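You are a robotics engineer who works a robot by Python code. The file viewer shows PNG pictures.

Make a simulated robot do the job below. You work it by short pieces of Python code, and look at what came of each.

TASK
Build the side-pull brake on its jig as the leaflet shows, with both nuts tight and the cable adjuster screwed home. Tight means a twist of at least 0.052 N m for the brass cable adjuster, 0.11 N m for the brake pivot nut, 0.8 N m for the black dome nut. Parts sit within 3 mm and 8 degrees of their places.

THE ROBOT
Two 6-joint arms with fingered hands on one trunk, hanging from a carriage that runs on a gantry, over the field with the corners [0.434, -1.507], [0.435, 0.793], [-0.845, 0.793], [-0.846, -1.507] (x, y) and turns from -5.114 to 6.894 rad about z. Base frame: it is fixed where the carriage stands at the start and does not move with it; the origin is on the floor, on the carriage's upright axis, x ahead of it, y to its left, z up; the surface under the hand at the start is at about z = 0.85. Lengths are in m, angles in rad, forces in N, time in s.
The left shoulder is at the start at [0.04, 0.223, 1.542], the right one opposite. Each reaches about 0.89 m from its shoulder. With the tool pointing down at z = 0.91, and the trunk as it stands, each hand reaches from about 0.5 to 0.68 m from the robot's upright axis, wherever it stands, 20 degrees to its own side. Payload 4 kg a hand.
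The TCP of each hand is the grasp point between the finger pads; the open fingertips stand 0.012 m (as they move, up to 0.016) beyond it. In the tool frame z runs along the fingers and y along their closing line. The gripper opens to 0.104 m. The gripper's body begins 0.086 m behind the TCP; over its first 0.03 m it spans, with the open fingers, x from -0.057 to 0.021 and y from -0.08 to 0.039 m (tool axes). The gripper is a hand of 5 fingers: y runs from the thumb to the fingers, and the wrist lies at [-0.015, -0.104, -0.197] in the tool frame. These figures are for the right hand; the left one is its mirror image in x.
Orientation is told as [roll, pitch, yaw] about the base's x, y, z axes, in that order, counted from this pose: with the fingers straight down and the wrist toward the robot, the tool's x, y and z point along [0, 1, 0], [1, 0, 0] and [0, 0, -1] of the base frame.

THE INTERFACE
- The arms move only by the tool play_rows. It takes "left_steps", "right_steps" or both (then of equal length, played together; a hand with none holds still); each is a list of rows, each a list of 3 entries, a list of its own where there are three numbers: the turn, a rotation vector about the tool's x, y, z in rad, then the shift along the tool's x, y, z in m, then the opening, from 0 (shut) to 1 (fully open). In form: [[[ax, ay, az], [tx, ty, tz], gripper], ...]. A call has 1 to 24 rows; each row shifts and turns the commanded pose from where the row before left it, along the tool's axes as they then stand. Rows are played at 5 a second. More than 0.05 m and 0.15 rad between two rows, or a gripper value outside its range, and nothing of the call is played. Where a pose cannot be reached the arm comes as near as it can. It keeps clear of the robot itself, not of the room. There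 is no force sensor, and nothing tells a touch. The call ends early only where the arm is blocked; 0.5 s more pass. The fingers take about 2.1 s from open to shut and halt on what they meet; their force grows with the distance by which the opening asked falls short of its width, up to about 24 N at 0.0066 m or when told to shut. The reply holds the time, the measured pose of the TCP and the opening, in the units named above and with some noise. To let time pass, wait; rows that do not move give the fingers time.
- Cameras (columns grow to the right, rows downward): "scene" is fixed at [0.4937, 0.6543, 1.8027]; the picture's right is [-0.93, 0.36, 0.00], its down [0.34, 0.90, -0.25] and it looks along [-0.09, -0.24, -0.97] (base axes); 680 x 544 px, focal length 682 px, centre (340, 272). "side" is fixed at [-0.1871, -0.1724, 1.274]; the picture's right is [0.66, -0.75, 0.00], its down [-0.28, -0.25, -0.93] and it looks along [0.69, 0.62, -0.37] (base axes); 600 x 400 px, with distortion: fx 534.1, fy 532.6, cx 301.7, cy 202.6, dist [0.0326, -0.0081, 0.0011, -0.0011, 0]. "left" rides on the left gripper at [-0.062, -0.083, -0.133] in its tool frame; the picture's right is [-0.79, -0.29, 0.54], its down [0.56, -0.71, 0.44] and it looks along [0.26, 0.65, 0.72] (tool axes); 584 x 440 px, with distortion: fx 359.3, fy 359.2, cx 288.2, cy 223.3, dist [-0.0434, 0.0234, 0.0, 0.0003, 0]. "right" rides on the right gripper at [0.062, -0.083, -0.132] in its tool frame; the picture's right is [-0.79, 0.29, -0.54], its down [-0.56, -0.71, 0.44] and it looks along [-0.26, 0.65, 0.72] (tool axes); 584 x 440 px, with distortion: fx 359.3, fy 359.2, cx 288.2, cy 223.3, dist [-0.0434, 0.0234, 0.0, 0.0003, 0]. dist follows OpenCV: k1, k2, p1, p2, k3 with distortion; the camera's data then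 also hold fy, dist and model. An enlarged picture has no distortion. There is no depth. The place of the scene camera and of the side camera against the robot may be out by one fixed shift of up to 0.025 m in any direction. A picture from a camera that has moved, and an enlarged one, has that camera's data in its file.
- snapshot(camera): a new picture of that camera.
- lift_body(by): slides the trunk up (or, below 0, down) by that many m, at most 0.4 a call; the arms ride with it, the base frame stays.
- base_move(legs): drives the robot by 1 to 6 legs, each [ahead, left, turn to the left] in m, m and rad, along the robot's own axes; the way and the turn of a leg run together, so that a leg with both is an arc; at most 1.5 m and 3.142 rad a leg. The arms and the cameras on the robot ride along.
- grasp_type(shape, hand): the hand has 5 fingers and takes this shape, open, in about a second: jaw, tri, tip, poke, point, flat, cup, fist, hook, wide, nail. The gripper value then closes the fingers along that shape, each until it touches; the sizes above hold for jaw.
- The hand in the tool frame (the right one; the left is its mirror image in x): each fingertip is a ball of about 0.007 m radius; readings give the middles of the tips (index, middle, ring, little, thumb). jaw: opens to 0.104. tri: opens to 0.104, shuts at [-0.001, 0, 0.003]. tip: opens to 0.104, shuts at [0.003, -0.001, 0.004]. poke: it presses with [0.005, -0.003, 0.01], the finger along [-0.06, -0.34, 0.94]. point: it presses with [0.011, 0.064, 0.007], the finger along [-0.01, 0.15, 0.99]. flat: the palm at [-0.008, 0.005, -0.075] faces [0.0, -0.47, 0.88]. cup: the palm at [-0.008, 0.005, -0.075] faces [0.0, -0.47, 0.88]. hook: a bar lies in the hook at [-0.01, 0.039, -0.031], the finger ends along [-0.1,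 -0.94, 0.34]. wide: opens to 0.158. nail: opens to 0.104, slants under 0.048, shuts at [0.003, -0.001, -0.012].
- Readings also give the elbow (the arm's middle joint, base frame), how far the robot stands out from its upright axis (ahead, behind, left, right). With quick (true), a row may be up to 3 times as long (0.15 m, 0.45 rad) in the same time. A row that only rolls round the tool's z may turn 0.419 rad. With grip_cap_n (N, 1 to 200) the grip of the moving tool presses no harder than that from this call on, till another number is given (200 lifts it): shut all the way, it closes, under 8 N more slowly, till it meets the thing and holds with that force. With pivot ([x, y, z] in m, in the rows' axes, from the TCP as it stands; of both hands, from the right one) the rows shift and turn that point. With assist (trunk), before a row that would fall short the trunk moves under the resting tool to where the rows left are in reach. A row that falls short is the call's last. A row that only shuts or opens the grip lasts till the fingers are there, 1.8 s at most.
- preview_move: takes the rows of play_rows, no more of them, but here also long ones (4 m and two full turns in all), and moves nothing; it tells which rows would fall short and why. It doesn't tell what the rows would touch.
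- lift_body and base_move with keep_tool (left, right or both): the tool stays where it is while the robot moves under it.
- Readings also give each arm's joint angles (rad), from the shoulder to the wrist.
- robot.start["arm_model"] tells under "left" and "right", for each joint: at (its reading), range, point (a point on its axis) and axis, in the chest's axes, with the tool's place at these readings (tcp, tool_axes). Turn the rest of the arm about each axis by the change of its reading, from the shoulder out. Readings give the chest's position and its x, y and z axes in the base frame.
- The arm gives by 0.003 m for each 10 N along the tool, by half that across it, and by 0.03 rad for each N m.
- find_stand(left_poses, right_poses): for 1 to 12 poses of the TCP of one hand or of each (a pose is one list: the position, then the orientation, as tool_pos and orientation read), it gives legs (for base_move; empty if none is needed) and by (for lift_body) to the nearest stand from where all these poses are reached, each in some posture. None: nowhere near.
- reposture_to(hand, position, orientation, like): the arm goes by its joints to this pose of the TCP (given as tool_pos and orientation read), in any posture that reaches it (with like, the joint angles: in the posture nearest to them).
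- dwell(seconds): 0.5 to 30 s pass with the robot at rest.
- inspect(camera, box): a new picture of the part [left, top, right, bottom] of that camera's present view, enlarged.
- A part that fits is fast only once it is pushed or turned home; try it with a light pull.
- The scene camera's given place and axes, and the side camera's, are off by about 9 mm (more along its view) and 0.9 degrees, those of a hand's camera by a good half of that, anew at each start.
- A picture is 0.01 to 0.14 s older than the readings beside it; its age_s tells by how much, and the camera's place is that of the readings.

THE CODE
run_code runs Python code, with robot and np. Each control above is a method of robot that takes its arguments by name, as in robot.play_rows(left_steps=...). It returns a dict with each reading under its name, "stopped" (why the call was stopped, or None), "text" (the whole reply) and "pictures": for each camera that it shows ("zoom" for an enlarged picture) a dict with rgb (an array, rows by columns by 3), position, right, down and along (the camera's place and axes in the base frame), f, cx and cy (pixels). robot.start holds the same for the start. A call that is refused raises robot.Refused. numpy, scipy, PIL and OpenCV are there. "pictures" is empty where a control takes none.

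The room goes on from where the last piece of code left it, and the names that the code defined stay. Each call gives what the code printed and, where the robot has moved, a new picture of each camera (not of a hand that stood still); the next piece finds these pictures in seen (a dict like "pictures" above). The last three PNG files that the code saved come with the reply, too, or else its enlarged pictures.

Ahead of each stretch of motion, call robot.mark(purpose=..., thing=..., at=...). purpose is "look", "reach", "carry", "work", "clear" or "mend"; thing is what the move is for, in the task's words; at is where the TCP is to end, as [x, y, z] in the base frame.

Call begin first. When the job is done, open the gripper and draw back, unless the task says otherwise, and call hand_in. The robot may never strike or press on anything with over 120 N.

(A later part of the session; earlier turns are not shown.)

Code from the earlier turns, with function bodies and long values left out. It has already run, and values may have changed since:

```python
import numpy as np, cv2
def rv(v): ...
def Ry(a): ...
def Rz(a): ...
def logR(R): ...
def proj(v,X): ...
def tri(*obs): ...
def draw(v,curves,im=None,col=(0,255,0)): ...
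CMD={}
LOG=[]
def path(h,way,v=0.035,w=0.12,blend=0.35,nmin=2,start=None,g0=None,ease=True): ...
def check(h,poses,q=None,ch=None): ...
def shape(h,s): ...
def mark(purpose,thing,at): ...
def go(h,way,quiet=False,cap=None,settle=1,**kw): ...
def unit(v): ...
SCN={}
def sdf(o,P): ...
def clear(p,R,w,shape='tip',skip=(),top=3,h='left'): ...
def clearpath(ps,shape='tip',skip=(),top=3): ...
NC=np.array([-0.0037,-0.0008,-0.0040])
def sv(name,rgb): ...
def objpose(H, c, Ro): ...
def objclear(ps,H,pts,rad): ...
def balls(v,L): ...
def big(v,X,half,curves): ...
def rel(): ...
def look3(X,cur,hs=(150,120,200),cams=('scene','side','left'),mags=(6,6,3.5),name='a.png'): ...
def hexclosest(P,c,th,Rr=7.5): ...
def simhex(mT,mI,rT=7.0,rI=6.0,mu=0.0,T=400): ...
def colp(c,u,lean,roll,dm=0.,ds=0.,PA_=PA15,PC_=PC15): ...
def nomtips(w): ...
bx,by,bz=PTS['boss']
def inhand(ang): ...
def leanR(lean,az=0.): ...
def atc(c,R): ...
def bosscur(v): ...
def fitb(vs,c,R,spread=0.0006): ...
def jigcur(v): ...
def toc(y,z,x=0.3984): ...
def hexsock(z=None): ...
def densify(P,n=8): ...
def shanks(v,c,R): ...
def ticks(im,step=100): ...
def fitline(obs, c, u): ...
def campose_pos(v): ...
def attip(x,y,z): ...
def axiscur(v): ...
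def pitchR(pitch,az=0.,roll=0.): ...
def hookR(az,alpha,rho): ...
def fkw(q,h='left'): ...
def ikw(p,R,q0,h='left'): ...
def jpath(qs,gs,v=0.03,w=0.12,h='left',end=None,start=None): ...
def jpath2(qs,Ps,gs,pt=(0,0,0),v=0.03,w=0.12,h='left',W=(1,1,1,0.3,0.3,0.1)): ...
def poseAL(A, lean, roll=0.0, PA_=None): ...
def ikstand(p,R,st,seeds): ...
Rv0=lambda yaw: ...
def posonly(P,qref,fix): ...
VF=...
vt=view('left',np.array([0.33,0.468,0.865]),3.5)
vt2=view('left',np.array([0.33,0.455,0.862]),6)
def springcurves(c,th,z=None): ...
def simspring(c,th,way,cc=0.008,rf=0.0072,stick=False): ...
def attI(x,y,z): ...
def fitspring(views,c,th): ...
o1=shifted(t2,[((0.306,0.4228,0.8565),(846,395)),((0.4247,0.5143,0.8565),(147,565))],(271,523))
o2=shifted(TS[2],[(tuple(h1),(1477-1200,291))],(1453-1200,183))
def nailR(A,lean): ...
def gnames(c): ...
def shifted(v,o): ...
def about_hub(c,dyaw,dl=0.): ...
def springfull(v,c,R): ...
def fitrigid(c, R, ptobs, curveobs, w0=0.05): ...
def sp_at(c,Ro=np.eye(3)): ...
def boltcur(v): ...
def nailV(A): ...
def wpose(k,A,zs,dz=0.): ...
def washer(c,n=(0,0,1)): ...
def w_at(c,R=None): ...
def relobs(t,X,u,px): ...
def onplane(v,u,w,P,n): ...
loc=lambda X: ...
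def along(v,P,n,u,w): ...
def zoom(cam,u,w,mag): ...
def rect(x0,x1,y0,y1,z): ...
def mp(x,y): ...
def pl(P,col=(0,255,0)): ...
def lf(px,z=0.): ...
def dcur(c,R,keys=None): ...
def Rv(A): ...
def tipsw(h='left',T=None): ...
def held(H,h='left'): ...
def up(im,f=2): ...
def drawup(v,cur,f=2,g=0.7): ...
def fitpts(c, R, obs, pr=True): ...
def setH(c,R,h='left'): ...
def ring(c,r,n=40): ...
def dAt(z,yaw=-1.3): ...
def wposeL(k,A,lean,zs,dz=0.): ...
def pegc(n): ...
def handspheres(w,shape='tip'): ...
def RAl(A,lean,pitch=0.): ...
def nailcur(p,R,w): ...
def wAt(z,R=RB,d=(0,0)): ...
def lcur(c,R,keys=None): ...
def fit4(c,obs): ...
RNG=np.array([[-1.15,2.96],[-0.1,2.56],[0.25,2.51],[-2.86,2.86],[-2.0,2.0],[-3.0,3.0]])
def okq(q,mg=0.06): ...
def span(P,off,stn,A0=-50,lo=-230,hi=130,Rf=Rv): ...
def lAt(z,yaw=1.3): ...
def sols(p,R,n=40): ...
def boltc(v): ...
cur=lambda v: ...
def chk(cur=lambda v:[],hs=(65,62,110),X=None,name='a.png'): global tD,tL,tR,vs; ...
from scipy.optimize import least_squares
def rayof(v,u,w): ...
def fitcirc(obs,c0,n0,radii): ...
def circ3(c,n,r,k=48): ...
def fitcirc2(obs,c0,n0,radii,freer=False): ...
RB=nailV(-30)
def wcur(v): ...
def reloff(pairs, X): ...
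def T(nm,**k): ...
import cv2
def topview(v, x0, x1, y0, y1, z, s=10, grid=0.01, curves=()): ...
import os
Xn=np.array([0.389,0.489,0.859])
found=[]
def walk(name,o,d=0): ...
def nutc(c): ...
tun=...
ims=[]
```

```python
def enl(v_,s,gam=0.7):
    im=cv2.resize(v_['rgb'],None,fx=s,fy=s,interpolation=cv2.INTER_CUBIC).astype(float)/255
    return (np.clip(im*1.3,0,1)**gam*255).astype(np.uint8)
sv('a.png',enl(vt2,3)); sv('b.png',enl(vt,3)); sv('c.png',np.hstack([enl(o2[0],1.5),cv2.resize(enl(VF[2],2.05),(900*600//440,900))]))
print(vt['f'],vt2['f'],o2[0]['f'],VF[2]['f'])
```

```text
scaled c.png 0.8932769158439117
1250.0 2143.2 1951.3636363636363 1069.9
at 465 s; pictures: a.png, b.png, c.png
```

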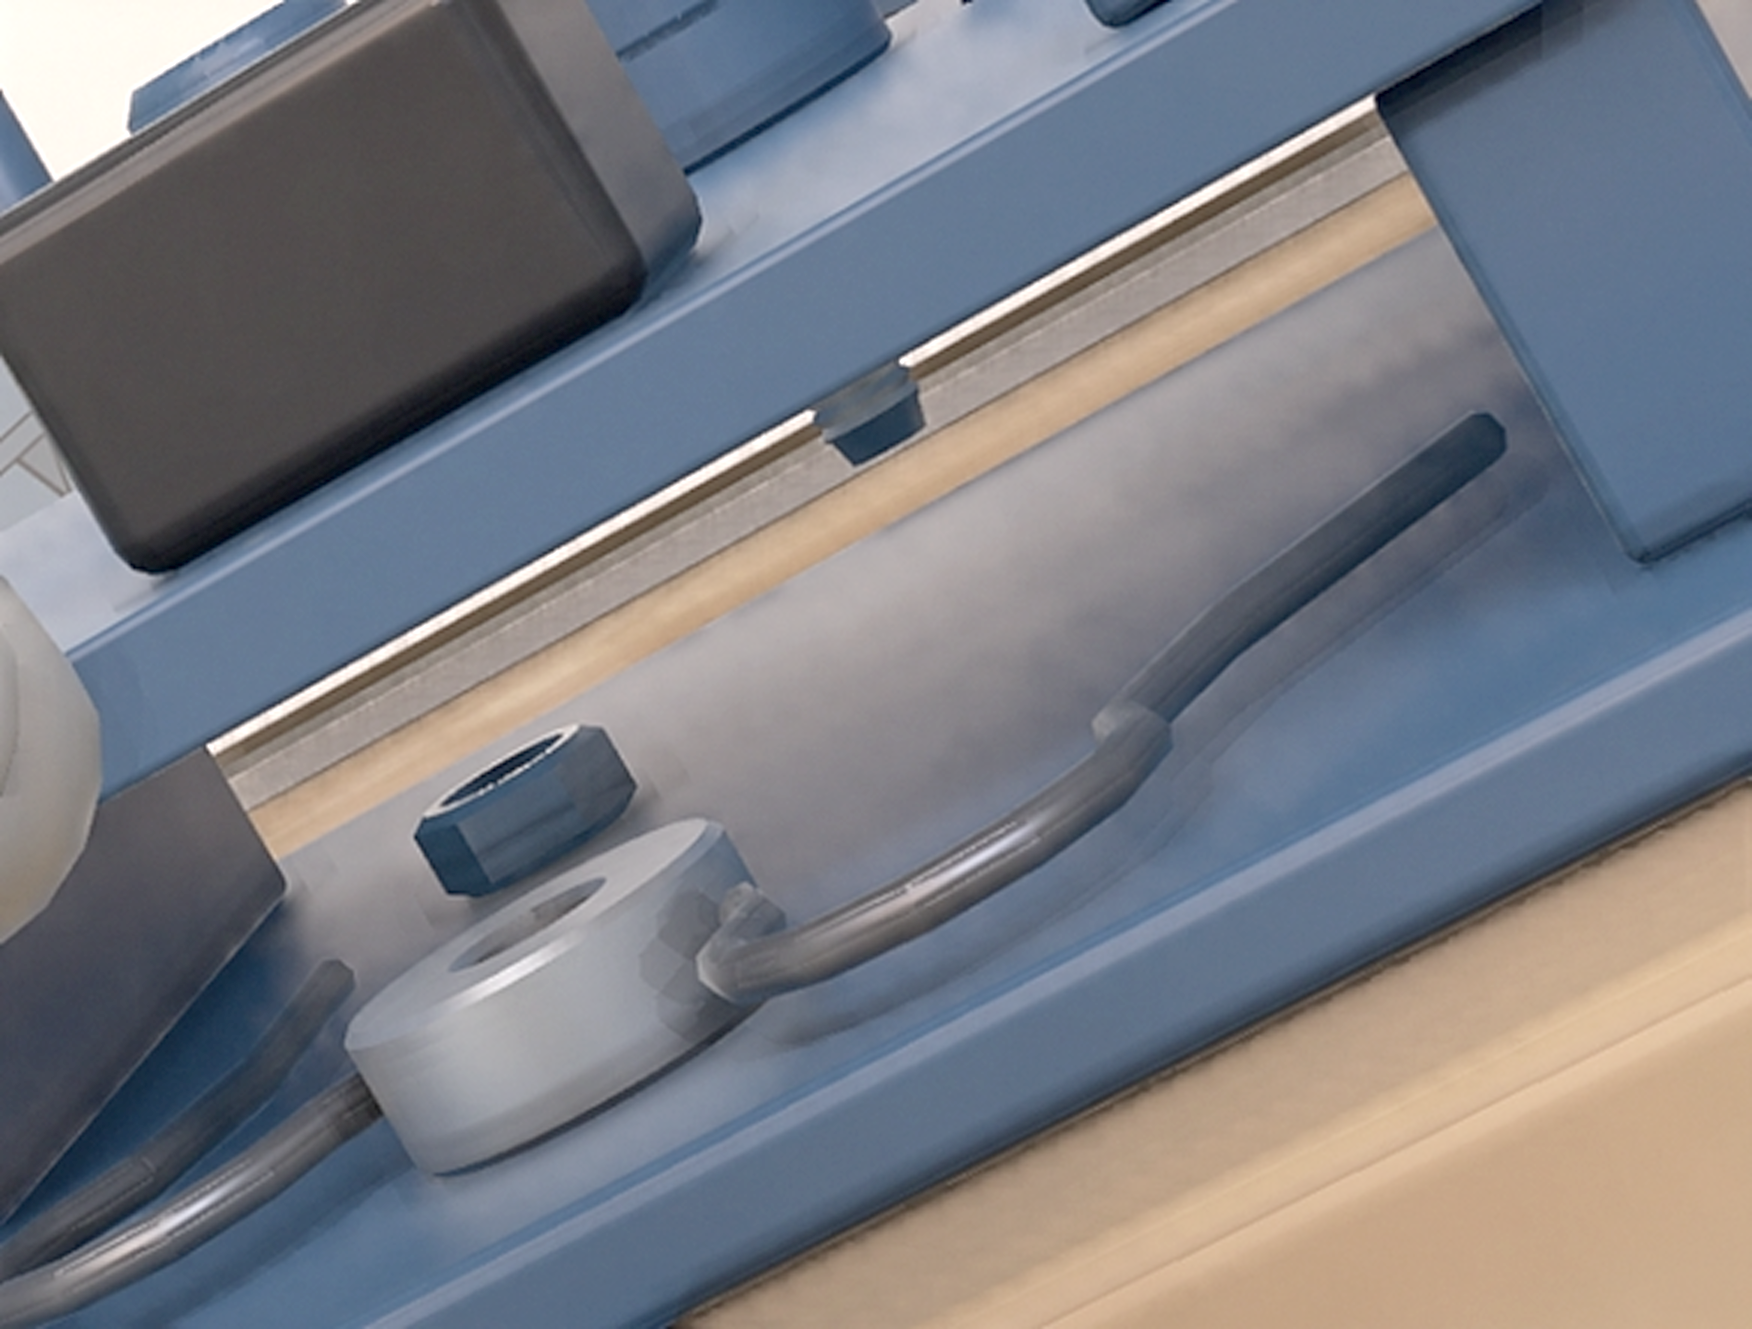

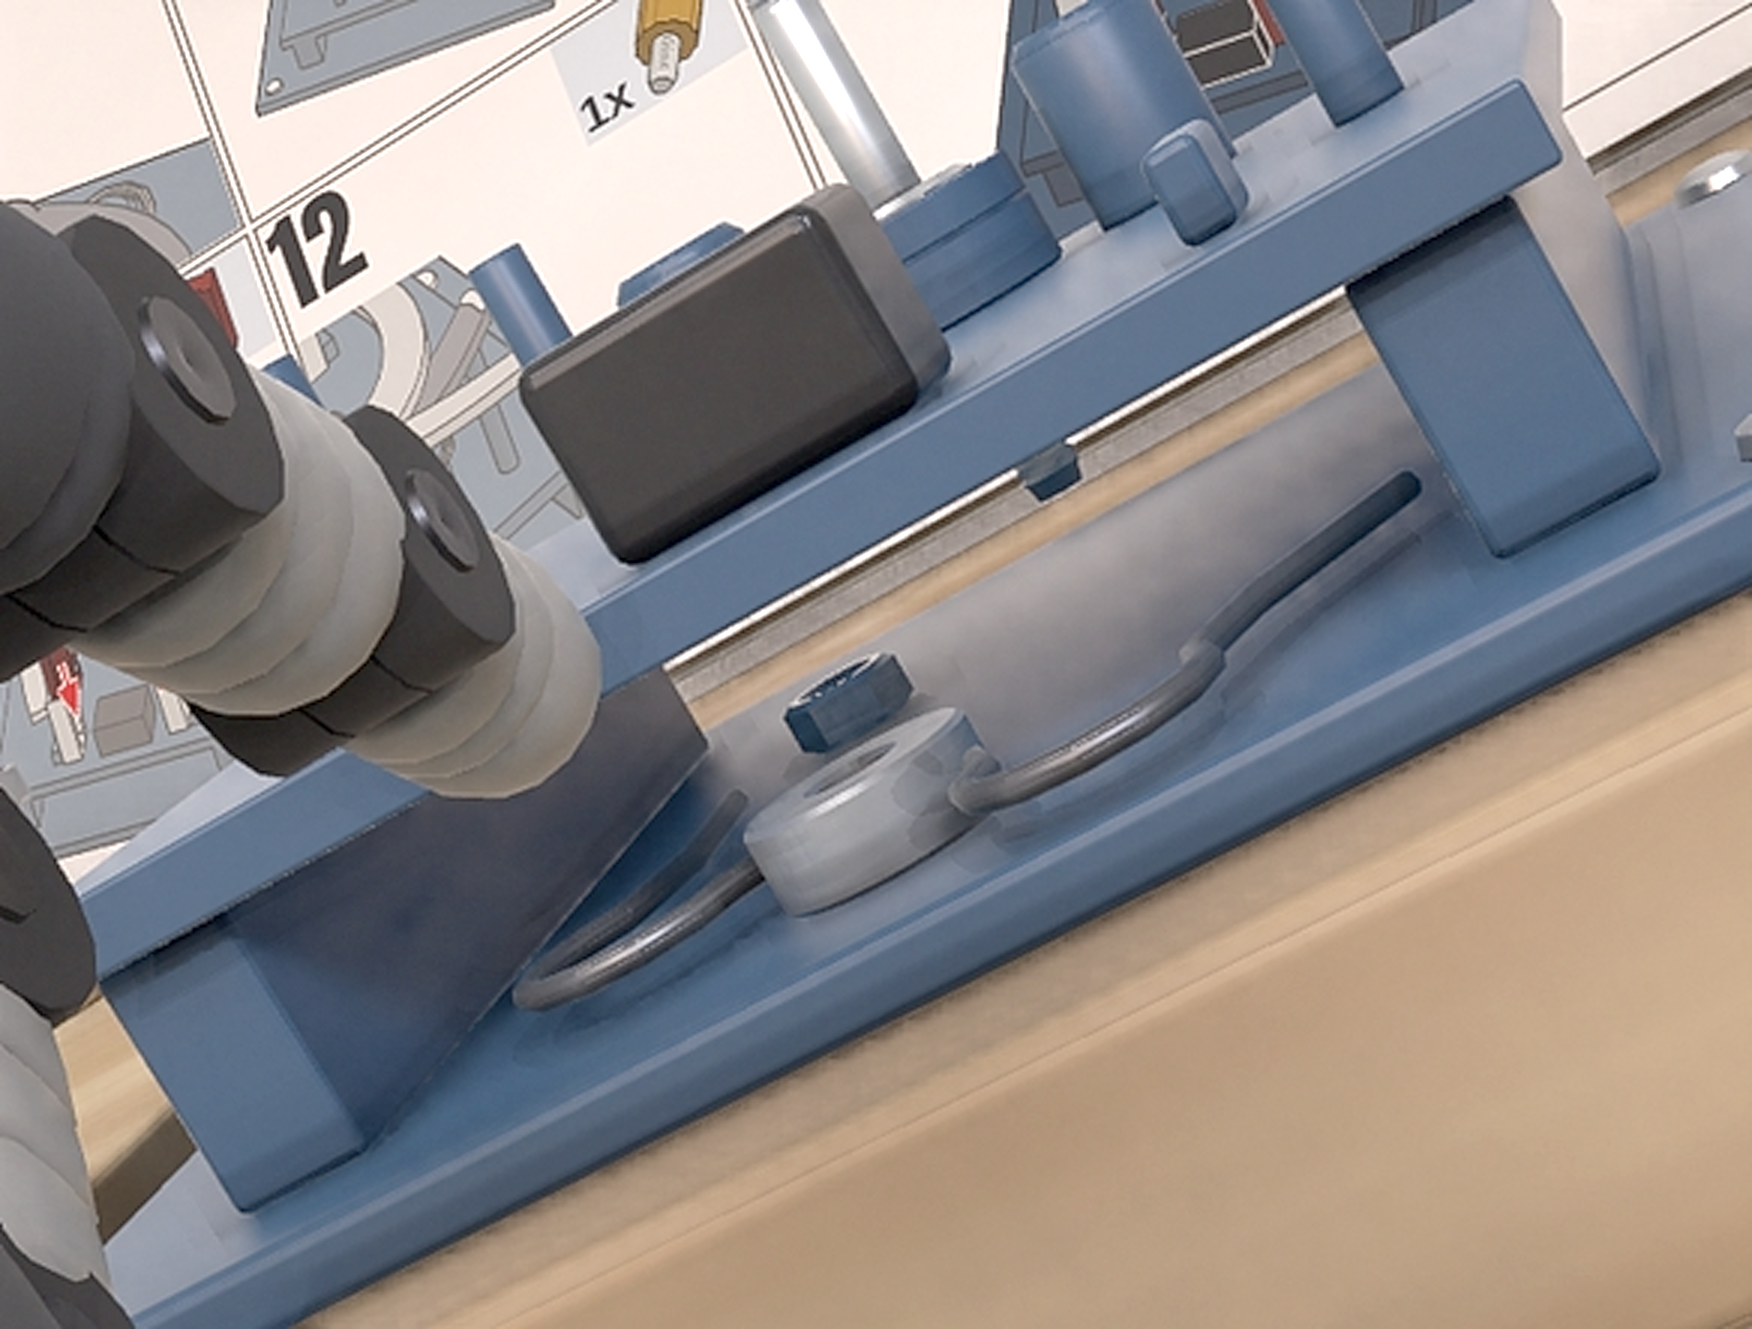

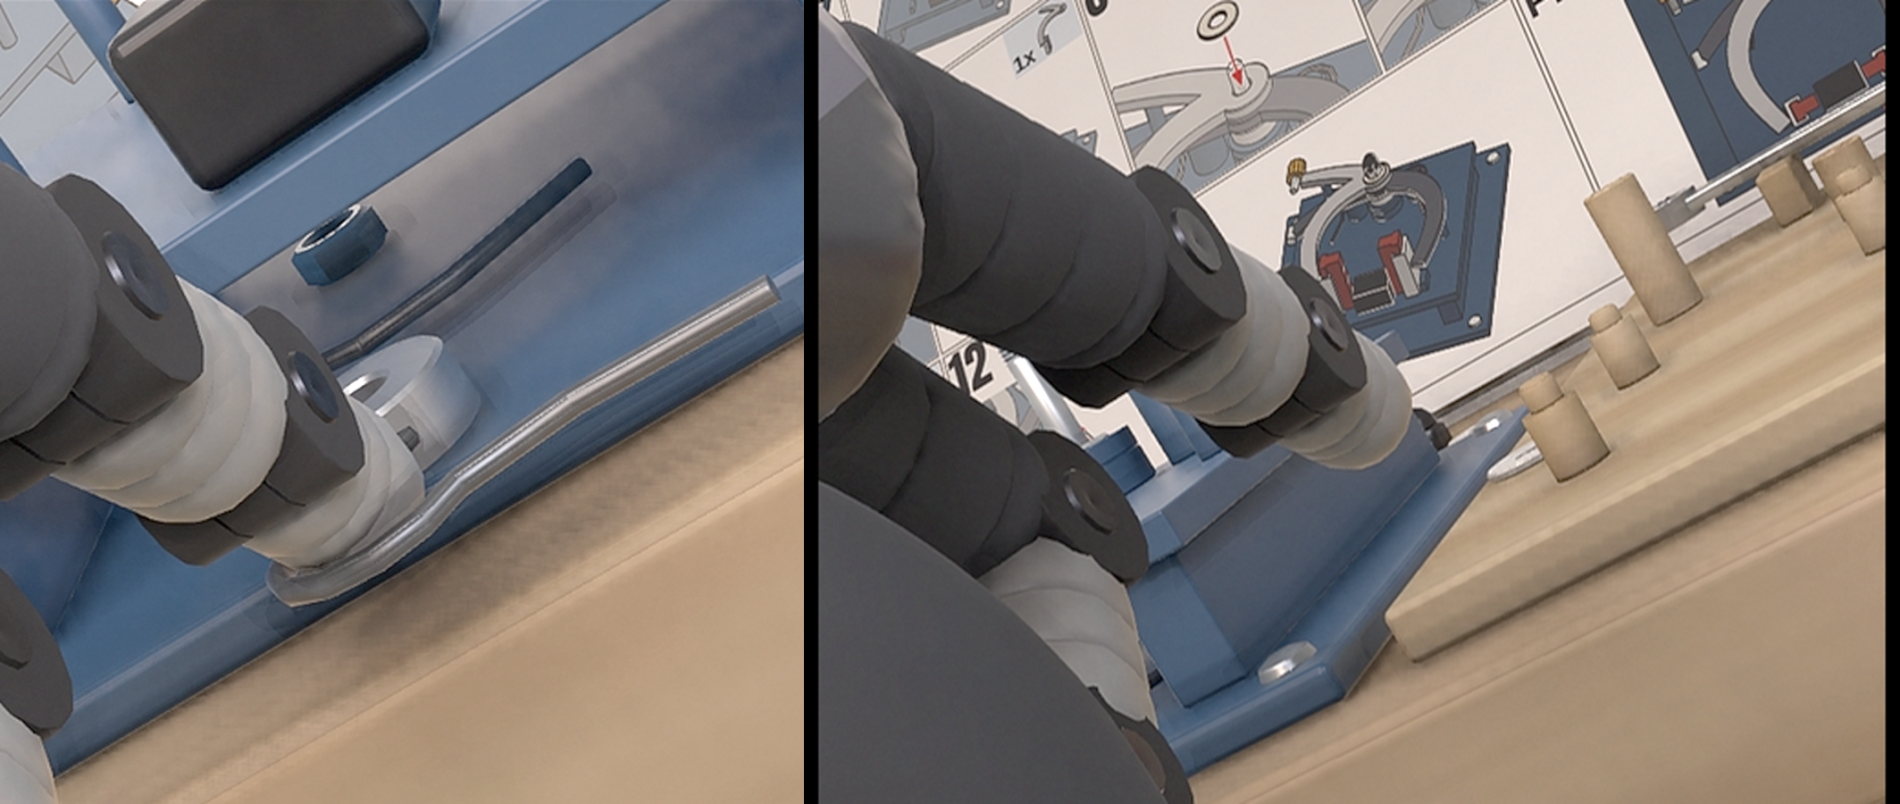

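```python
def refit(v_,obs_,tsig=0.003):
    P0=np.array(v_['position']); Rc=np.array([v_['right'],v_['down'],v_['along']]).T
    def pj(x,X):
        d=(rv(x[3:])@Rc).T@(X-P0-x[:3]); return np.array([v_['cx']+v_['f']*d[0]/d[2],v_['cy']+v_['f']*d[1]/d[2]])
    s=least_squares(lambda x:np.concatenate([pj(x,np.array(X))-uv for X,uv in obs_]+[x[:3]/tsig]),np.zeros(6),x_scale=[.001]*6)
    x=s.x
    def onz_(u,w,z):
        d=(rv(x[3:])@Rc)@np.array([(u-v_['cx'])/v_['f'],(w-v_['cy'])/v_['f'],1]); o=P0+x[:3]; return o+d*(z-o[2])/d[2]
    return onz_,(lambda X:pj(x,X)),np.round(s.fun,1),x
z0=0.8565
ob=[((0.3050,0.5143,z0),(366,1150)),((0.4247,0.5143,z0),(708,748)),((0.3050,0.4223,z0),(1500,557)),((0.3050,0.4123,z0),(1660,472)),((0.3050,0.5243,z0),(243,1212)),((0.4247,0.4123,z0),(1628,232))]
oz,pj,res,x=refit(vt,[(X,np.array(uv)/3) for X,uv in ob]); print(res,x)
for uv in ((860,722),(858,718),(862,726)): print(uv,oz(uv[0]/3,uv[1]/3,z0))
print('top hole centre',[oz(840/3,680/3,z0+h_) for h_ in (0.004,0.005)])
for xx in (0.38,0.39,0.40): 
    Pn_=oz(860/3,722/3,z0); o_=np.array(vt['position']); Pq=o_+(Pn_-o_)*(xx-o_[0])/(Pn_[0]-o_[0]); d_=np.linalg.norm(Pq-o_)
    print(xx,Pq, 'width mm',np.hypot(637-445,888-785)/3/vt2['f']*d_*1000*( (Pq-o_)@np.array(vt2['along'])/d_)**1.5,'height',np.hypot(445-417,888-833)/3/vt2['f']*d_*1000)
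```

```text
[-2.8  1.6  0.4 -1.9  3.1 -2.3 -2.2  0.8  1.9  0.  -0.3  1.7 -1.5 -2.1  0.5] [-0.0044 -0.0064  0.0014  0.0064 -0.0009  0.0188]
(860, 722) [0.3827 0.4874 0.8565]
(858, 718) [0.3857 0.4883 0.8565]
(862, 726) [0.3797 0.4866 0.8565]
top hole centre [array([0.3842, 0.4874, 0.8605]), array([0.3758, 0.485 , 0.8615])]
0.38 [0.38   0.4867 0.8568] width mm 11.037143351276601 height 3.1405119157861914
0.39 [0.39   0.4894 0.8555] width mm 11.38931767646092 height 3.240719698676626
0.4 [0.4    0.4921 0.8543] width mm 11.741492001645243 height 3.3409274815670593
at 465 s; pictures: none, as the robot has not moved
```

```python
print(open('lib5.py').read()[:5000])
for L_ in LOG:
    t_=L_.get('left_fingertips'); 
    if t_ is not None and abs(t_[1][1])<0.03 and t_[1][2]>-0.003 and L_['left_width']<0.032: print(L_['n'],L_['left_width'],np.round(np.array(t_)*1000,1).tolist())
print(RNG)
```

```text
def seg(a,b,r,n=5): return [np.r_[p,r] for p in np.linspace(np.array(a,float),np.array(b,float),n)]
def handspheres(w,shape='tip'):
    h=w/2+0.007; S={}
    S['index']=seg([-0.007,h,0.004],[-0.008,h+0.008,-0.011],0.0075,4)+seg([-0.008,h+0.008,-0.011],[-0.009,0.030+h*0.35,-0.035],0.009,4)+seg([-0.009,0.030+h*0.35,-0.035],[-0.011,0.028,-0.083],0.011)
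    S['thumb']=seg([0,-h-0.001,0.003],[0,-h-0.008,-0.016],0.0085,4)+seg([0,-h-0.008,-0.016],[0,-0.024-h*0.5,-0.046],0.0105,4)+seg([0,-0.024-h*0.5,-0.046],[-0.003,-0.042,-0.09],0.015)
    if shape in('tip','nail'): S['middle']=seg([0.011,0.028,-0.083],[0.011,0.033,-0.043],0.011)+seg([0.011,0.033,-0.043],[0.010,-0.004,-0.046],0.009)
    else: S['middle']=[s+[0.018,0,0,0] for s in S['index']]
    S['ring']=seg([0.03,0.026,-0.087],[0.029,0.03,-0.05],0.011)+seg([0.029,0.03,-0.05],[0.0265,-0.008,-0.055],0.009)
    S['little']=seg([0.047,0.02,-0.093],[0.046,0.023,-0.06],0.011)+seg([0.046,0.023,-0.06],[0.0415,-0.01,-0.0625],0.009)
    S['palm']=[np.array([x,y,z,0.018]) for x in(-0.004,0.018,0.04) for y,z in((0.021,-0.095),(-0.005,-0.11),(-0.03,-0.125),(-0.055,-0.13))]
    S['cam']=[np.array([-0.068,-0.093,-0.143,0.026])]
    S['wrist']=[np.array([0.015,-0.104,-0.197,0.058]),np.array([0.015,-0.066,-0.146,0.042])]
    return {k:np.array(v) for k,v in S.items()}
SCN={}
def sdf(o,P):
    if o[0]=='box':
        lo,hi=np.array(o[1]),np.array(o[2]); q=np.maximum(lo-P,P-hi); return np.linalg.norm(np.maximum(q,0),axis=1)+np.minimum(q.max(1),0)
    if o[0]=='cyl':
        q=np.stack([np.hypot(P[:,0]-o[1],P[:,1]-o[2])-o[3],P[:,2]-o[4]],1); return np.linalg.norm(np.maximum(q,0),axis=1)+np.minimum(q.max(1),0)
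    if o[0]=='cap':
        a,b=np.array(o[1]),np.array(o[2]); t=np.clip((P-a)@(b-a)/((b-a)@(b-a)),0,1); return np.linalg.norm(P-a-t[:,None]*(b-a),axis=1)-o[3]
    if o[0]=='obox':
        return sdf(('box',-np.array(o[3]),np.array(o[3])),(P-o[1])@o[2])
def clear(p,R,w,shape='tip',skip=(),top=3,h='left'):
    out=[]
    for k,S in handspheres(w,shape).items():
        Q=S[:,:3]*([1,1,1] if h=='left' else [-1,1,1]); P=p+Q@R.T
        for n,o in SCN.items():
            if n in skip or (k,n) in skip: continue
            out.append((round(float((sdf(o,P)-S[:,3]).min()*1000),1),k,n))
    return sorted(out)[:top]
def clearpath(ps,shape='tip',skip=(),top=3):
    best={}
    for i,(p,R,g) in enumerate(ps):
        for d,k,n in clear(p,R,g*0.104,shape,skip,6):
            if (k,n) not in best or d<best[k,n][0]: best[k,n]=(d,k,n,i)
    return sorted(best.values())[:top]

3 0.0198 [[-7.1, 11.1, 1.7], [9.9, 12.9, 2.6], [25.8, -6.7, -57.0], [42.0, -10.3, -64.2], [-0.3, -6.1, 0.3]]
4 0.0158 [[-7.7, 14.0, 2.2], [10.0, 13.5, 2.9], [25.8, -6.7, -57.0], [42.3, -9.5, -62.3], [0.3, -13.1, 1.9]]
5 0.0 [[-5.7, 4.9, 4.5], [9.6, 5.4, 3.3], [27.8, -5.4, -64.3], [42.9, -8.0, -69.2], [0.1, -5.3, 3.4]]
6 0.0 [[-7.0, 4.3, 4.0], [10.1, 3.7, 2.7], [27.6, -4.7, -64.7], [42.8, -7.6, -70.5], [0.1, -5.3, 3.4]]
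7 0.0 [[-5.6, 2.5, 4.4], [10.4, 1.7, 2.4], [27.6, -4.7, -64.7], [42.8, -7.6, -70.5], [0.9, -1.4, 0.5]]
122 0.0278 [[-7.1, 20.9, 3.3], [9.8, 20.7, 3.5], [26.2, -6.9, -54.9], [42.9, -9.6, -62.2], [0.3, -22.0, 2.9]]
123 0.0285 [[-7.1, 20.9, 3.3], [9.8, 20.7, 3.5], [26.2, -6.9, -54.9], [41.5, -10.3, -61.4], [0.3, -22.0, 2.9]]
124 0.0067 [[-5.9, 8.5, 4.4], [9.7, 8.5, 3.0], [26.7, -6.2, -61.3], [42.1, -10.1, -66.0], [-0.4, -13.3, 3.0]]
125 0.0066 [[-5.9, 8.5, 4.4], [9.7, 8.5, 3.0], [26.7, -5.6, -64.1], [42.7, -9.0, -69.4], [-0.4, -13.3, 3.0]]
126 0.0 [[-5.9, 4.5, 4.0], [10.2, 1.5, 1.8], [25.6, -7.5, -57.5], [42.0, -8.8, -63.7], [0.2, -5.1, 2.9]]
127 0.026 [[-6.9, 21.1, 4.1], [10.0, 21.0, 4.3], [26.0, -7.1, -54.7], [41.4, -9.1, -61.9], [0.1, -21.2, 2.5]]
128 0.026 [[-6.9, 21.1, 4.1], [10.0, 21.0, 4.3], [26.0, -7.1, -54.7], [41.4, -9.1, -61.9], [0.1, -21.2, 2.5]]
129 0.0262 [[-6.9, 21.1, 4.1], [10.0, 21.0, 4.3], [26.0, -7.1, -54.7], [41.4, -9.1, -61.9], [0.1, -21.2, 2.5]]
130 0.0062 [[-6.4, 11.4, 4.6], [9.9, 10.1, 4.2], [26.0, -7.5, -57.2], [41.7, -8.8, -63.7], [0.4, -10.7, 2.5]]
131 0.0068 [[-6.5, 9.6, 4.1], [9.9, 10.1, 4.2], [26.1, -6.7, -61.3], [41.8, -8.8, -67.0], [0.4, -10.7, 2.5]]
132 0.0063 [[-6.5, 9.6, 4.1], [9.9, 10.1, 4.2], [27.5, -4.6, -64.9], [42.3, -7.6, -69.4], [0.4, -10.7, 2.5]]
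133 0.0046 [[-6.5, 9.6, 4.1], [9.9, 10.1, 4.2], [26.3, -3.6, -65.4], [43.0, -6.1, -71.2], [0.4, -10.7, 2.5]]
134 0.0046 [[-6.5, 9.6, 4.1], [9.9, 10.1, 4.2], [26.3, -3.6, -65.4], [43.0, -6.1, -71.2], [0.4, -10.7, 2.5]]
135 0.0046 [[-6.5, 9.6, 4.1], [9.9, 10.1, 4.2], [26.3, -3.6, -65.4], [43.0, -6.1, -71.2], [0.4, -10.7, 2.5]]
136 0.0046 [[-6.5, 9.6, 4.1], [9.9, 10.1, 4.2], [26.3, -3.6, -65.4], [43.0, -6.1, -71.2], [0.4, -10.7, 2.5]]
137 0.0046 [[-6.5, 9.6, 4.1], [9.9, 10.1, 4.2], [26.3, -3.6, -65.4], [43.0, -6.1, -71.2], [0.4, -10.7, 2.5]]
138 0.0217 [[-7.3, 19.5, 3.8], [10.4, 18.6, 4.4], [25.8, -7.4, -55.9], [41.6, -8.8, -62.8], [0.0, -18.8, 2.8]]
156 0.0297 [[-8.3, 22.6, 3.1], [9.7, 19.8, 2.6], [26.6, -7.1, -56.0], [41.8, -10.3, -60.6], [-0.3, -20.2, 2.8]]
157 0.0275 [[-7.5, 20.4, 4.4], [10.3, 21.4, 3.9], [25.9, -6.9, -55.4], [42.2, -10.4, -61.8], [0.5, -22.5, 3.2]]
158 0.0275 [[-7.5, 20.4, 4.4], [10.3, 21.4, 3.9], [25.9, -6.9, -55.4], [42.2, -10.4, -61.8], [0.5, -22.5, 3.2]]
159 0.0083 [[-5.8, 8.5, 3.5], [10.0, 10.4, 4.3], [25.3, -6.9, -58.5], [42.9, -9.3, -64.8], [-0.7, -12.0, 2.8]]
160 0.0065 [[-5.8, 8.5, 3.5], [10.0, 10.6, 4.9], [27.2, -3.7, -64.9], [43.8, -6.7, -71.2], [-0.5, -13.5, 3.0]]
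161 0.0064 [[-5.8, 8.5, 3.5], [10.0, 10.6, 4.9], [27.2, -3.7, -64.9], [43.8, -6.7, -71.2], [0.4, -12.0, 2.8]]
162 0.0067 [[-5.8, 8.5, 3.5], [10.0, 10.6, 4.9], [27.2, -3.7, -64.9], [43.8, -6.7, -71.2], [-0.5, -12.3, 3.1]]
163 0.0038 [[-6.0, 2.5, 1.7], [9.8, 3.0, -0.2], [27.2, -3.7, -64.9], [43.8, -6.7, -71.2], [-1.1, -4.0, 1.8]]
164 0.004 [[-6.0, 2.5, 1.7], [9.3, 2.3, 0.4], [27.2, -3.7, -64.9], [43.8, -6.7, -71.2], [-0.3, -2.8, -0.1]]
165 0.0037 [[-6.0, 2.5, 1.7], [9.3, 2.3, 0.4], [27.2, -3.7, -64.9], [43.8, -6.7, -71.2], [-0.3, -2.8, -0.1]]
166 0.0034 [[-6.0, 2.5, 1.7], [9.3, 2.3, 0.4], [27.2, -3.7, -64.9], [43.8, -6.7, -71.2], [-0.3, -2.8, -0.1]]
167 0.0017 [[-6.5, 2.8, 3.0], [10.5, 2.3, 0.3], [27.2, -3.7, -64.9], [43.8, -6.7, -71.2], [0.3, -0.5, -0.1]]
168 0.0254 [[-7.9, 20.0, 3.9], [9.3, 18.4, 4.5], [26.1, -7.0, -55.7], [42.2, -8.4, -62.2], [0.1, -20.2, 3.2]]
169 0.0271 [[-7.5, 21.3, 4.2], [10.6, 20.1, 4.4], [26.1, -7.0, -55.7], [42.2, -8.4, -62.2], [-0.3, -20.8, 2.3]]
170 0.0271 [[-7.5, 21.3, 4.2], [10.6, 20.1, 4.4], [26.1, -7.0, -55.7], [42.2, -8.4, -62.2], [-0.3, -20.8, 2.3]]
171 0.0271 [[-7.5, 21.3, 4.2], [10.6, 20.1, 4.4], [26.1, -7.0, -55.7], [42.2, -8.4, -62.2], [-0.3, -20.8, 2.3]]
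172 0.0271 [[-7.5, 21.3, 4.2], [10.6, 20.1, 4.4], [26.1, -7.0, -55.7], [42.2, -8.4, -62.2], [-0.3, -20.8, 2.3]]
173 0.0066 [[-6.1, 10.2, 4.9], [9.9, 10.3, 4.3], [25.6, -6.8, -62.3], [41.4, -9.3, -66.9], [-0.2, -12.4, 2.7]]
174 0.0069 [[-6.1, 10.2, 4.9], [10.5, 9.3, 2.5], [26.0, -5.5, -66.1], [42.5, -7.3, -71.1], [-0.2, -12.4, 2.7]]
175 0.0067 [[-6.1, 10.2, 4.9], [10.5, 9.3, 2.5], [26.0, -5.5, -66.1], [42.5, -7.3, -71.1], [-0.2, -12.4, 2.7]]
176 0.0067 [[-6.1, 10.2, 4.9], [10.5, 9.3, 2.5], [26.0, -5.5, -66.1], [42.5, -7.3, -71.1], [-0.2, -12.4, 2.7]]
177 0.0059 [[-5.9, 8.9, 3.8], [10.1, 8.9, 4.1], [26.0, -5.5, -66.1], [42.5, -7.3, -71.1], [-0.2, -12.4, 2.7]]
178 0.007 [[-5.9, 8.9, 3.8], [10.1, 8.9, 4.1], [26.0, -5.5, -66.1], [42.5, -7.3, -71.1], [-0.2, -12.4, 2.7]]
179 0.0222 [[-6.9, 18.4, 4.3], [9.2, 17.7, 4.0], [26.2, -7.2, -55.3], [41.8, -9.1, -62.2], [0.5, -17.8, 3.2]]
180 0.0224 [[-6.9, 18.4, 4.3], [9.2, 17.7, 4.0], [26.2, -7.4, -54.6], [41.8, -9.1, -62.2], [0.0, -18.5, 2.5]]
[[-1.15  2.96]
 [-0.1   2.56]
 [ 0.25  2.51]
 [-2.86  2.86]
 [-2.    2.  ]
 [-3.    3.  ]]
at 465 s; pictures: none, as the robot has not moved
```

```python
SCN['wrench']=('cap',[0.4994,0.353,0.872],[0.4949,0.25,0.872],0.005); SCN['ring']=('cyl',0.4997,0.3618,0.0086,0.875)
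SCN['restA']=('box',[0.481,0.266,0.85],[0.510,0.274,0.8705]); SCN['restB']=('box',[0.481,0.333,0.85],[0.510,0.341,0.8705])
SCN['stub']=('cap',[bx,by,0.874],[bx,by,0.88],0.003)
yg=0.3145; psi0=-92.7
gW=np.array([0.4955+(yg-0.270)*0.0032/0.065,yg,0.872])
UH=yg-0.240; UR=yg-0.3618
def Rw(psi,pit=0.): return Rz(np.radians(psi))@Ry(np.radians(pit))   # x = toward open end, pit>0 tip down
RgW=Rv(psi0+90); pgW=gW-[0,0,0.0005]-RgW@np.array([0.001,-0.001,0.0036])
HW=(RgW.T@(gW-pgW),RgW.T@Rw(psi0)); print(pgW,HW)
print('grip',clear(pgW,RgW,0.028,'tri',skip=('wrench',),top=5),clear(pgW,RgW,0.008,'tri',skip=('wrench',),top=3))
t_=np.linspace(0,2*np.pi,25)
WOUT=[np.c_[UH+0.011*np.cos(t_),0.011*np.sin(t_)+0.0005,0*t_+z_] for z_ in(-0.002,0.002)]+[np.c_[UR+0.0085*np.cos(t_),0.0085*np.sin(t_),0*t_+z_] for z_ in(-0.0027,0.0027)]
WOUT+=[np.c_[np.linspace(UR,UH,25),np.full(25,s_*0.0049),np.full(25,z_)] for s_ in(-1,1) for z_ in(-0.0014,0.0014)]
WP=np.vstack([w_[w_[:,0]<UH+0.0088] for w_ in WOUT])
def byhead(x,y,zb,psi,pit,g=0.0):
    Ro=Rw(psi,pit); c=np.array([x,y,zb+0.002])-Ro@np.array([UH,0,0]); p_,R_=objpose(HW,c,Ro); return (p_,R_,g)
IN=[byhead(0.470,0.395,0.888,-112,0),byhead(0.452,0.448,0.8665,-126,0),byhead(0.425,0.466,0.8645,-138,0),byhead(0.398,0.484,0.8645,-157,0),byhead(0.3735,0.5005,0.8645,-176,0)]
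LOW=byhead(0.3735,0.5005,0.8572,-176,5)
OUT=[byhead(0.3775,0.484,0.8572,-163,5),byhead(0.392,0.469,0.8572,-147,5),byhead(0.408,0.460,0.8572,-136,5),byhead(0.422,0.455,0.8572,-130,5)]
def simnut(ps,n0,mu,r=0.0055):
    n=np.array(n0,float); P=[(p+R@HW[0],R@HW[1]) for p,R,g in ps]; prev=None
    for (c0,R0_),(c1,R1_) in zip(P[:-1],P[1:]):
        for f in np.linspace(0,1,30)[1:]:
            c=c0+f*(c1-c0); Ro=R0_@rv(f*logR(R0_.T@R1_)); u=unit(Ro[:,0]*[1,1,0])[:2]; s=np.array([-u[1],u[0]]); c=c[:2]
            if prev is not None:
                pc,pu,ps_=prev; l=np.array([(n-pc)@pu,(n-pc)@ps_]); vel=c+l[0]*u+l[1]*s-n
                for it in range(3):
                    for kind in (0,1):
                        if kind==0: d=n-(c+UH*u); pen=0.011+r-np.linalg.norm(d); nr=unit(d)
                        else:
                            l=np.array([(n-c)@u,(n-c)@s]); pen=0.005+r-abs(l[1]) if l[0]<UH else -1; nr=s*np.sign(l[1])
                        if pen>0:
                            tg=np.array([-nr[1],nr[0]]); n=n+nr*pen+(tg*np.clip(vel@tg,-mu*pen,mu*pen) if it==0 else 0)
            prev=(c,u,s)
    return n
psI=path('left',IN+[LOW],start=(pgW+[0,0,0.012],RgW),g0=0.0,v=0.014,w=0.1)
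psO=path('left',OUT,start=LOW[:2],g0=0.0,v=0.008,w=0.07)
for nm,ps in(('in',psI),('out',psO)):
    print(nm,len(ps),'hand',clearpath([(p,R,0.08) for p,R,g in ps],'tri',skip=('wrench','ring'),top=6))
    sc_={k:SCN.pop(k) for k in('wrench','ring')}; print('   wrench',objclear(ps,HW,WP,0.0)); SCN.update(sc_)
for n0 in((0.380,0.4867),(0.386,0.4885),(0.392,0.490),(0.386,0.485)):
    print(n0,[simnut([LOW]+psO,n0,mu).round(4) for mu in(0,0.3,0.8)])
q_=sols(pgW,RgW); print(q_)
for qq_ in q_:
    c_=check('left',psI+psO,q=qq_); 
    if c_ is not None: print(c_[1],c_[0][::4].round(2))
```

```text
[0.4986 0.3135 0.8751] (array([ 0.001 , -0.001 ,  0.0031]), array([[-1., -0.,  0.],
       [-0.,  1.,  0.],
       [ 0.,  0., -1.]]))
grip [(4.6, 'index', 'trayA'), (4.6, 'middle', 'trayA'), (4.6, 'thumb', 'trayA'), (5.8, 'thumb', 'padB'), (6.4, 'middle', 'restB')] [(1.6, 'middle', 'restB'), (4.6, 'index', 'trayA'), (4.6, 'middle', 'trayA')]
in 26 hand [(0.1, 'index', 'base', 25), (0.8, 'index', 'deck', 25), (0.9, 'thumb', 'base', 25), (3.6, 'thumb', 'eye', 25), (4.4, 'thumb', 'deck', 25), (5.3, 'index', 'table', 25)]
   wrench [(-0.0064, 'bigL', 21), (-0.0027, 'boss', 19), (-0.0018, 'hub', 19), (-0.0016, 'post4', 21)]
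out 14 hand [(-3.1, 'thumb', 'eye', 7), (0.1, 'index', 'base', 0), (0.7, 'thumb', 'base', 3), (1.5, 'index', 'deck', 0), (1.7, 'thumb', 'deck', 4), (3.4, 'thumb', 'lev', 7)]
   wrench [(-0.01, 'boss', 10), (-0.0097, 'hub', 10), (-0.0056, 'bigL', 4), (-0.0024, 'bolt', 10)]
(0.38, 0.4867) [array([0.4381, 0.4578]), array([0.4375, 0.4497]), array([0.4375, 0.4497])]
(0.386, 0.4885) [array([0.4381, 0.4578]), array([0.4381, 0.4578]), array([0.4383, 0.4561])]
(0.392, 0.49) [array([0.4381, 0.4578]), array([0.4381, 0.4578]), array([0.4412, 0.4616])]
(0.386, 0.485) [array([0.4381, 0.4578]), array([0.4381, 0.4578]), array([0.4383, 0.4547])]
[array([-0.1536,  0.0971,  1.7446,  0.1339, -0.9455, -0.0633])]
0.4355568846452267 [[-0.16  0.12  1.78  0.16 -0.98 -0.06]
 [-0.16  0.32  1.76  0.42 -0.95 -0.17]
 [-0.14  0.52  1.68  0.71 -0.91 -0.34]
 [-0.07  0.66  1.51  1.06 -0.91 -0.69]
 [ 0.08  0.7   1.22  1.34 -1.11 -1.24]
 [ 0.2   0.68  1.07  1.34 -1.39 -1.65]
 [ 0.21  0.67  1.07  1.3  -1.53 -1.92]
 [ 0.11  0.71  1.18  1.38 -1.39 -1.8 ]
 [-0.    0.75  1.29  1.42 -1.18 -1.54]
 [-0.08  0.75  1.38  1.36 -0.99 -1.26]]
at 465 s; pictures: none, as the robot has not moved
```

```python
RgW=rv(Rw(psi0)[:,1]*np.radians(-3))@Rv(psi0+90); pgW=gW-[0,0,0.0005]-RgW@np.array([0.001,-0.001,0.0036])
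HW=(RgW.T@(gW-pgW),RgW.T@Rw(psi0)); print(pgW,RgW[:,2])
print('grip',clear(pgW,RgW,0.028,'tri',skip=('wrench',),top=5),clear(pgW,RgW,0.008,'tri',skip=('wrench',),top=3))
def wclear(ps,H=None,names=('table','trayA','trayB','base','deck','railR','railL','adj','leaflet','dome','rivA','stub','tubeT','tubeS','restA','restB','padB')):
    H=HW if H is None else H; best={}
    for i,(p,R,g) in enumerate(ps):
        P=p+(H[0]+WP@H[1].T)@R.T
        for n in names:
            d=round(float(sdf(SCN[n],P).min()*1000),1)
            if n not in best or d<best[n][0]: best[n]=(d,n,i)
    return sorted(best.values())[:6]
def plan():
    global IN,LOW,OUT,psI,psO
    IN=[byhead(0.470,0.395,0.888,-112,0),byhead(0.452,0.448,0.8665,-126,0),byhead(0.425,0.464,0.8645,-142,0),byhead(0.398,0.483,0.8645,-162,0),byhead(0.3745,0.5005,0.8645,-177,0)]
    LOW=byhead(0.3745,0.5005,0.8574,-177,5.5)
    OUT=[byhead(0.3785,0.488,0.8574,-174,5.5),byhead(0.389,0.474,0.8574,-167,5.5),byhead(0.402,0.463,0.8574,-157,5.5),byhead(0.413,0.4565,0.8574,-147,5.5),byhead(0.421,0.453,0.8574,-140,5.5)]
    psI=path('left',IN+[LOW],start=(pgW+[0,0,0.012],RgW),g0=0.0,v=0.014,w=0.1)
    psO=path('left',OUT,start=LOW[:2],g0=0.0,v=0.008,w=0.07)
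    for nm,ps in(('in',psI),('out',psO)):
        print(nm,len(ps),'hand',clearpath([(p,R,0.08) for p,R,g in ps],'tri',skip=('wrench','ring'),top=6))
        print('   wrench',wclear(ps))
    for n0 in((0.380,0.4867),(0.386,0.4885),(0.392,0.490),(0.386,0.485)):
        print(n0,[simnut([LOW]+psO,n0,mu).round(4) for mu in(0,0.3,0.8)])
plan()
c_=check('left',psI+psO,q=q_[0]); print(c_[1])
for ln in (0,10,15,20,25):
  for X_ in ([0.438,0.452,0.8565],[0.4505,0.448,0.851]):
    Rn=rv(np.array([0,1.,0])*np.radians(ln))@nailV(-90); pn=np.array(X_)-Rn@NC
    print(ln,X_,clear(pn,Rn,0.022,'nail',skip=('wrench','ring',('index','base'),('thumb','base'),('index','table'),('thumb','table')),top=3),len(sols(pn,Rn,12)))
```

```text
[0.4987 0.3136 0.8751] [-0.0025 -0.0523 -0.9986]
grip [(4.1, 'middle', 'trayA'), (4.7, 'thumb', 'trayA'), (5.0, 'index', 'trayA'), (5.9, 'thumb', 'padB'), (6.4, 'middle', 'restB')] [(1.6, 'middle', 'restB'), (4.1, 'middle', 'trayA'), (4.7, 'thumb', 'trayA')]
in 27 hand [(1.3, 'index', 'base', 26), (2.1, 'thumb', 'base', 26), (2.3, 'index', 'deck', 26), (5.2, 'middle', 'restB', 1), (6.3, 'middle', 'table', 19), (6.3, 'thumb', 'restB', 1)]
   wrench [(0.2, 'base', 26), (3.8, 'railL', 25), (5.4, 'table', 26), (6.8, 'stub', 21), (7.7, 'leaflet', 16), (8.4, 'deck', 16)]
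out 12 hand [(1.3, 'index', 'base', 0), (2.4, 'thumb', 'base', 0), (3.7, 'index', 'deck', 0), (6.5, 'index', 'table', 0), (6.6, 'thumb', 'eye', 0), (6.8, 'thumb', 'table', 0)]
   wrench [(0.2, 'base', 0), (5.4, 'table', 0), (7.3, 'railL', 0), (9.5, 'stub', 3), (12.0, 'deck', 0), (16.7, 'leaflet', 8)]
(0.38, 0.4867) [array([0.3925, 0.4493]), array([0.4245, 0.4367]), array([0.435 , 0.4445])]
(0.386, 0.4885) [array([0.4372, 0.4529]), array([0.4372, 0.4529]), array([0.4371, 0.4505])]
(0.392, 0.49) [array([0.4372, 0.4529]), array([0.4372, 0.4529]), array([0.4377, 0.4533])]
(0.386, 0.485) [array([0.4372, 0.4529]), array([0.437 , 0.4499]), array([0.4368, 0.4492])]
0.37715012077464993
0 [0.438, 0.452, 0.8565] [(-5.5, 'thumb', 'deck'), (1.7, 'index', 'deck'), (4.2, 'thumb', 'post4')] 2
0 [0.4505, 0.448, 0.851] [(6.3, 'thumb', 'deck'), (8.1, 'index', 'rivA'), (13.9, 'index', 'deck')] 2
10 [0.438, 0.452, 0.8565] [(-1.6, 'thumb', 'deck'), (6.2, 'index', 'deck'), (7.1, 'index', 'rivA')] 2
10 [0.4505, 0.448, 0.851] [(9.5, 'index', 'rivA'), (11.4, 'thumb', 'deck'), (12.6, 'ring', 'dome')] 2
15 [0.438, 0.452, 0.8565] [(0.3, 'thumb', 'deck'), (7.1, 'index', 'rivA'), (7.7, 'index', 'deck')] 2
15 [0.4505, 0.448, 0.851] [(8.3, 'ring', 'dome'), (10.2, 'index', 'rivA'), (12.1, 'little', 'dome')] 2
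20 [0.438, 0.452, 0.8565] [(2.0, 'thumb', 'deck'), (7.2, 'index', 'rivA'), (9.1, 'index', 'deck')] 2
20 [0.4505, 0.448, 0.851] [(4.3, 'ring', 'dome'), (6.9, 'little', 'dome'), (10.9, 'index', 'rivA')] 1
25 [0.438, 0.452, 0.8565] [(3.1, 'thumb', 'deck'), (5.9, 'little', 'dome'), (7.3, 'index', 'rivA')] 1
25 [0.4505, 0.448, 0.851] [(0.6, 'ring', 'dome'), (2.3, 'little', 'dome'), (7.7, 'ring', 'table')] 0
at 465 s; pictures: none, as the robot has not moved
```

```python
p0=CMD['left'][0].copy(); pM=np.array([0.44,0.40,0.965]); RM=Rv(-12)
way=[(p0+[0,0,0.012],RB,0.0),(p0+[0.012,-0.02,0.032],RB,0.0),(pM,RM,0.0)]
print(clear(pM,RM,0.104,'tri'))
mark('clear','third washer',pM)
r=go('left',way,v=0.022,cap=200,settle=0)
r=shape('left','tri')
pHv=pgW+[0,0,0.012]
way=[(pgW+[-0.008,0.012,0.055],RgW,0.4),(pgW+[0,0,0.03],RgW,0.27),(pHv,RgW,0.26)]
ps=path('left',way,v=0.025); print(len(ps),clearpath(ps,'tri',top=4))
assert clearpath(ps,'tri')[0][0]>3
mark('reach','wrench',pHv)
r=go('left',way,v=0.025,settle=2)
print(np.round(tipsw()*1000,1))
```

```text
[(46.2, 'thumb', 'dk2'), (46.2, 'thumb', 'dk3'), (47.1, 'thumb', 'dk4')]
left214 t 466.8 cmd [0.44  0.4   0.965] rpy [  0.   -0.1 -11.8] w 0.0 | read-cmd [-1.2  2.7 -1. ] fk-cmd [ 0.  -0.5 -0.3] rot [-0. -2.  3.] 
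11 [(10.4, 'thumb', 'wrench', 10), (10.7, 'middle', 'restB', 10), (11.5, 'middle', 'wrench', 10), (11.9, 'index', 'wrench', 10)]
left216 t 471.3 cmd [0.4987 0.3136 0.8871] rpy [-2.9  0.1 -2.7] w 0.0265 | read-cmd [-2.3  0.9 -0.6] fk-cmd [-0.8 -0.9  0.2] rot [2. 1. 0.] 
[[517.9 305.8 883.7]
 [519.3 322.2 883.5]
 [492.8 342.1 941. ]
 [491.3 359.  947.4]
 [480.9 314.2 885.2]]
at 471 s; pictures: scene, left, side
```

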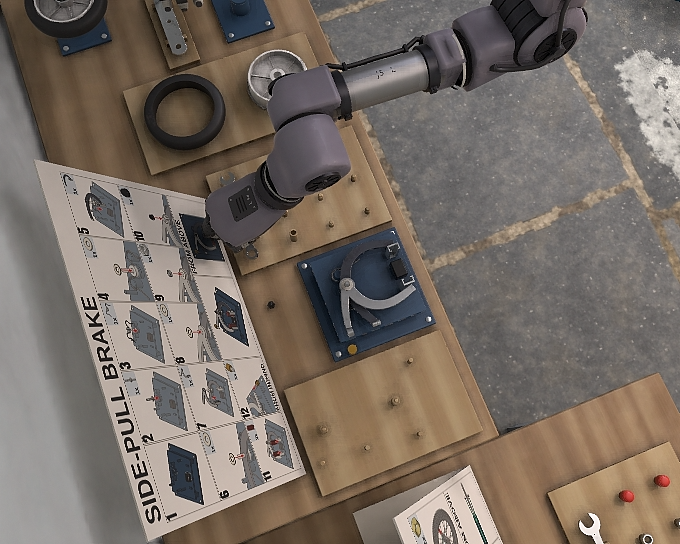

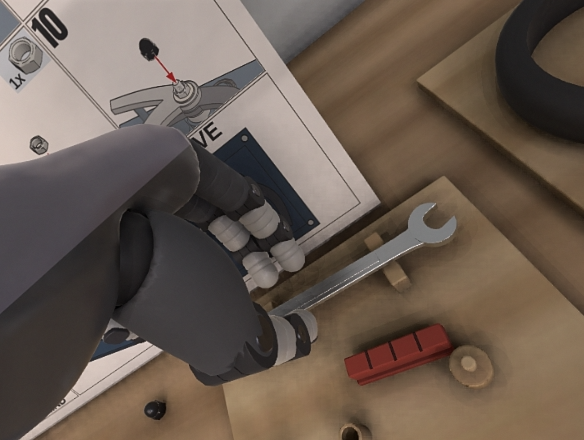

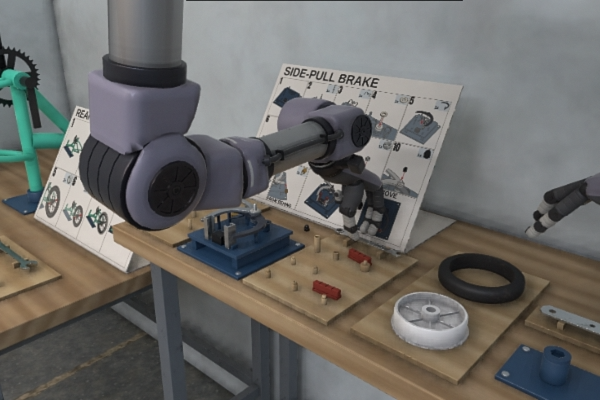

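```python
def wrc(c,Ro): return [c+w_@Ro.T for w_ in (WOUT[1],WOUT[3],WOUT[5],WOUT[7])]
def ballc(v,C,r):
    d=unit(C-campose_pos(v)) if 'campose_pos' in globals() else None
    return circ3(C,d,r)
def tipc(v):
    T_=tipsw(); o=np.array(v['position']); return [circ3(T_[i],unit(T_[i]-o),r_) for i,r_ in((0,0.007),(1,0.007),(4,0.008))]
Xg=gW+[0,0,0.006]
chk(lambda v:tipc(v)+wrc(gW,Rw(psi0)),X=Xg,hs=(150,130,200))
```

```text
at 471 s; pictures: a.png
```

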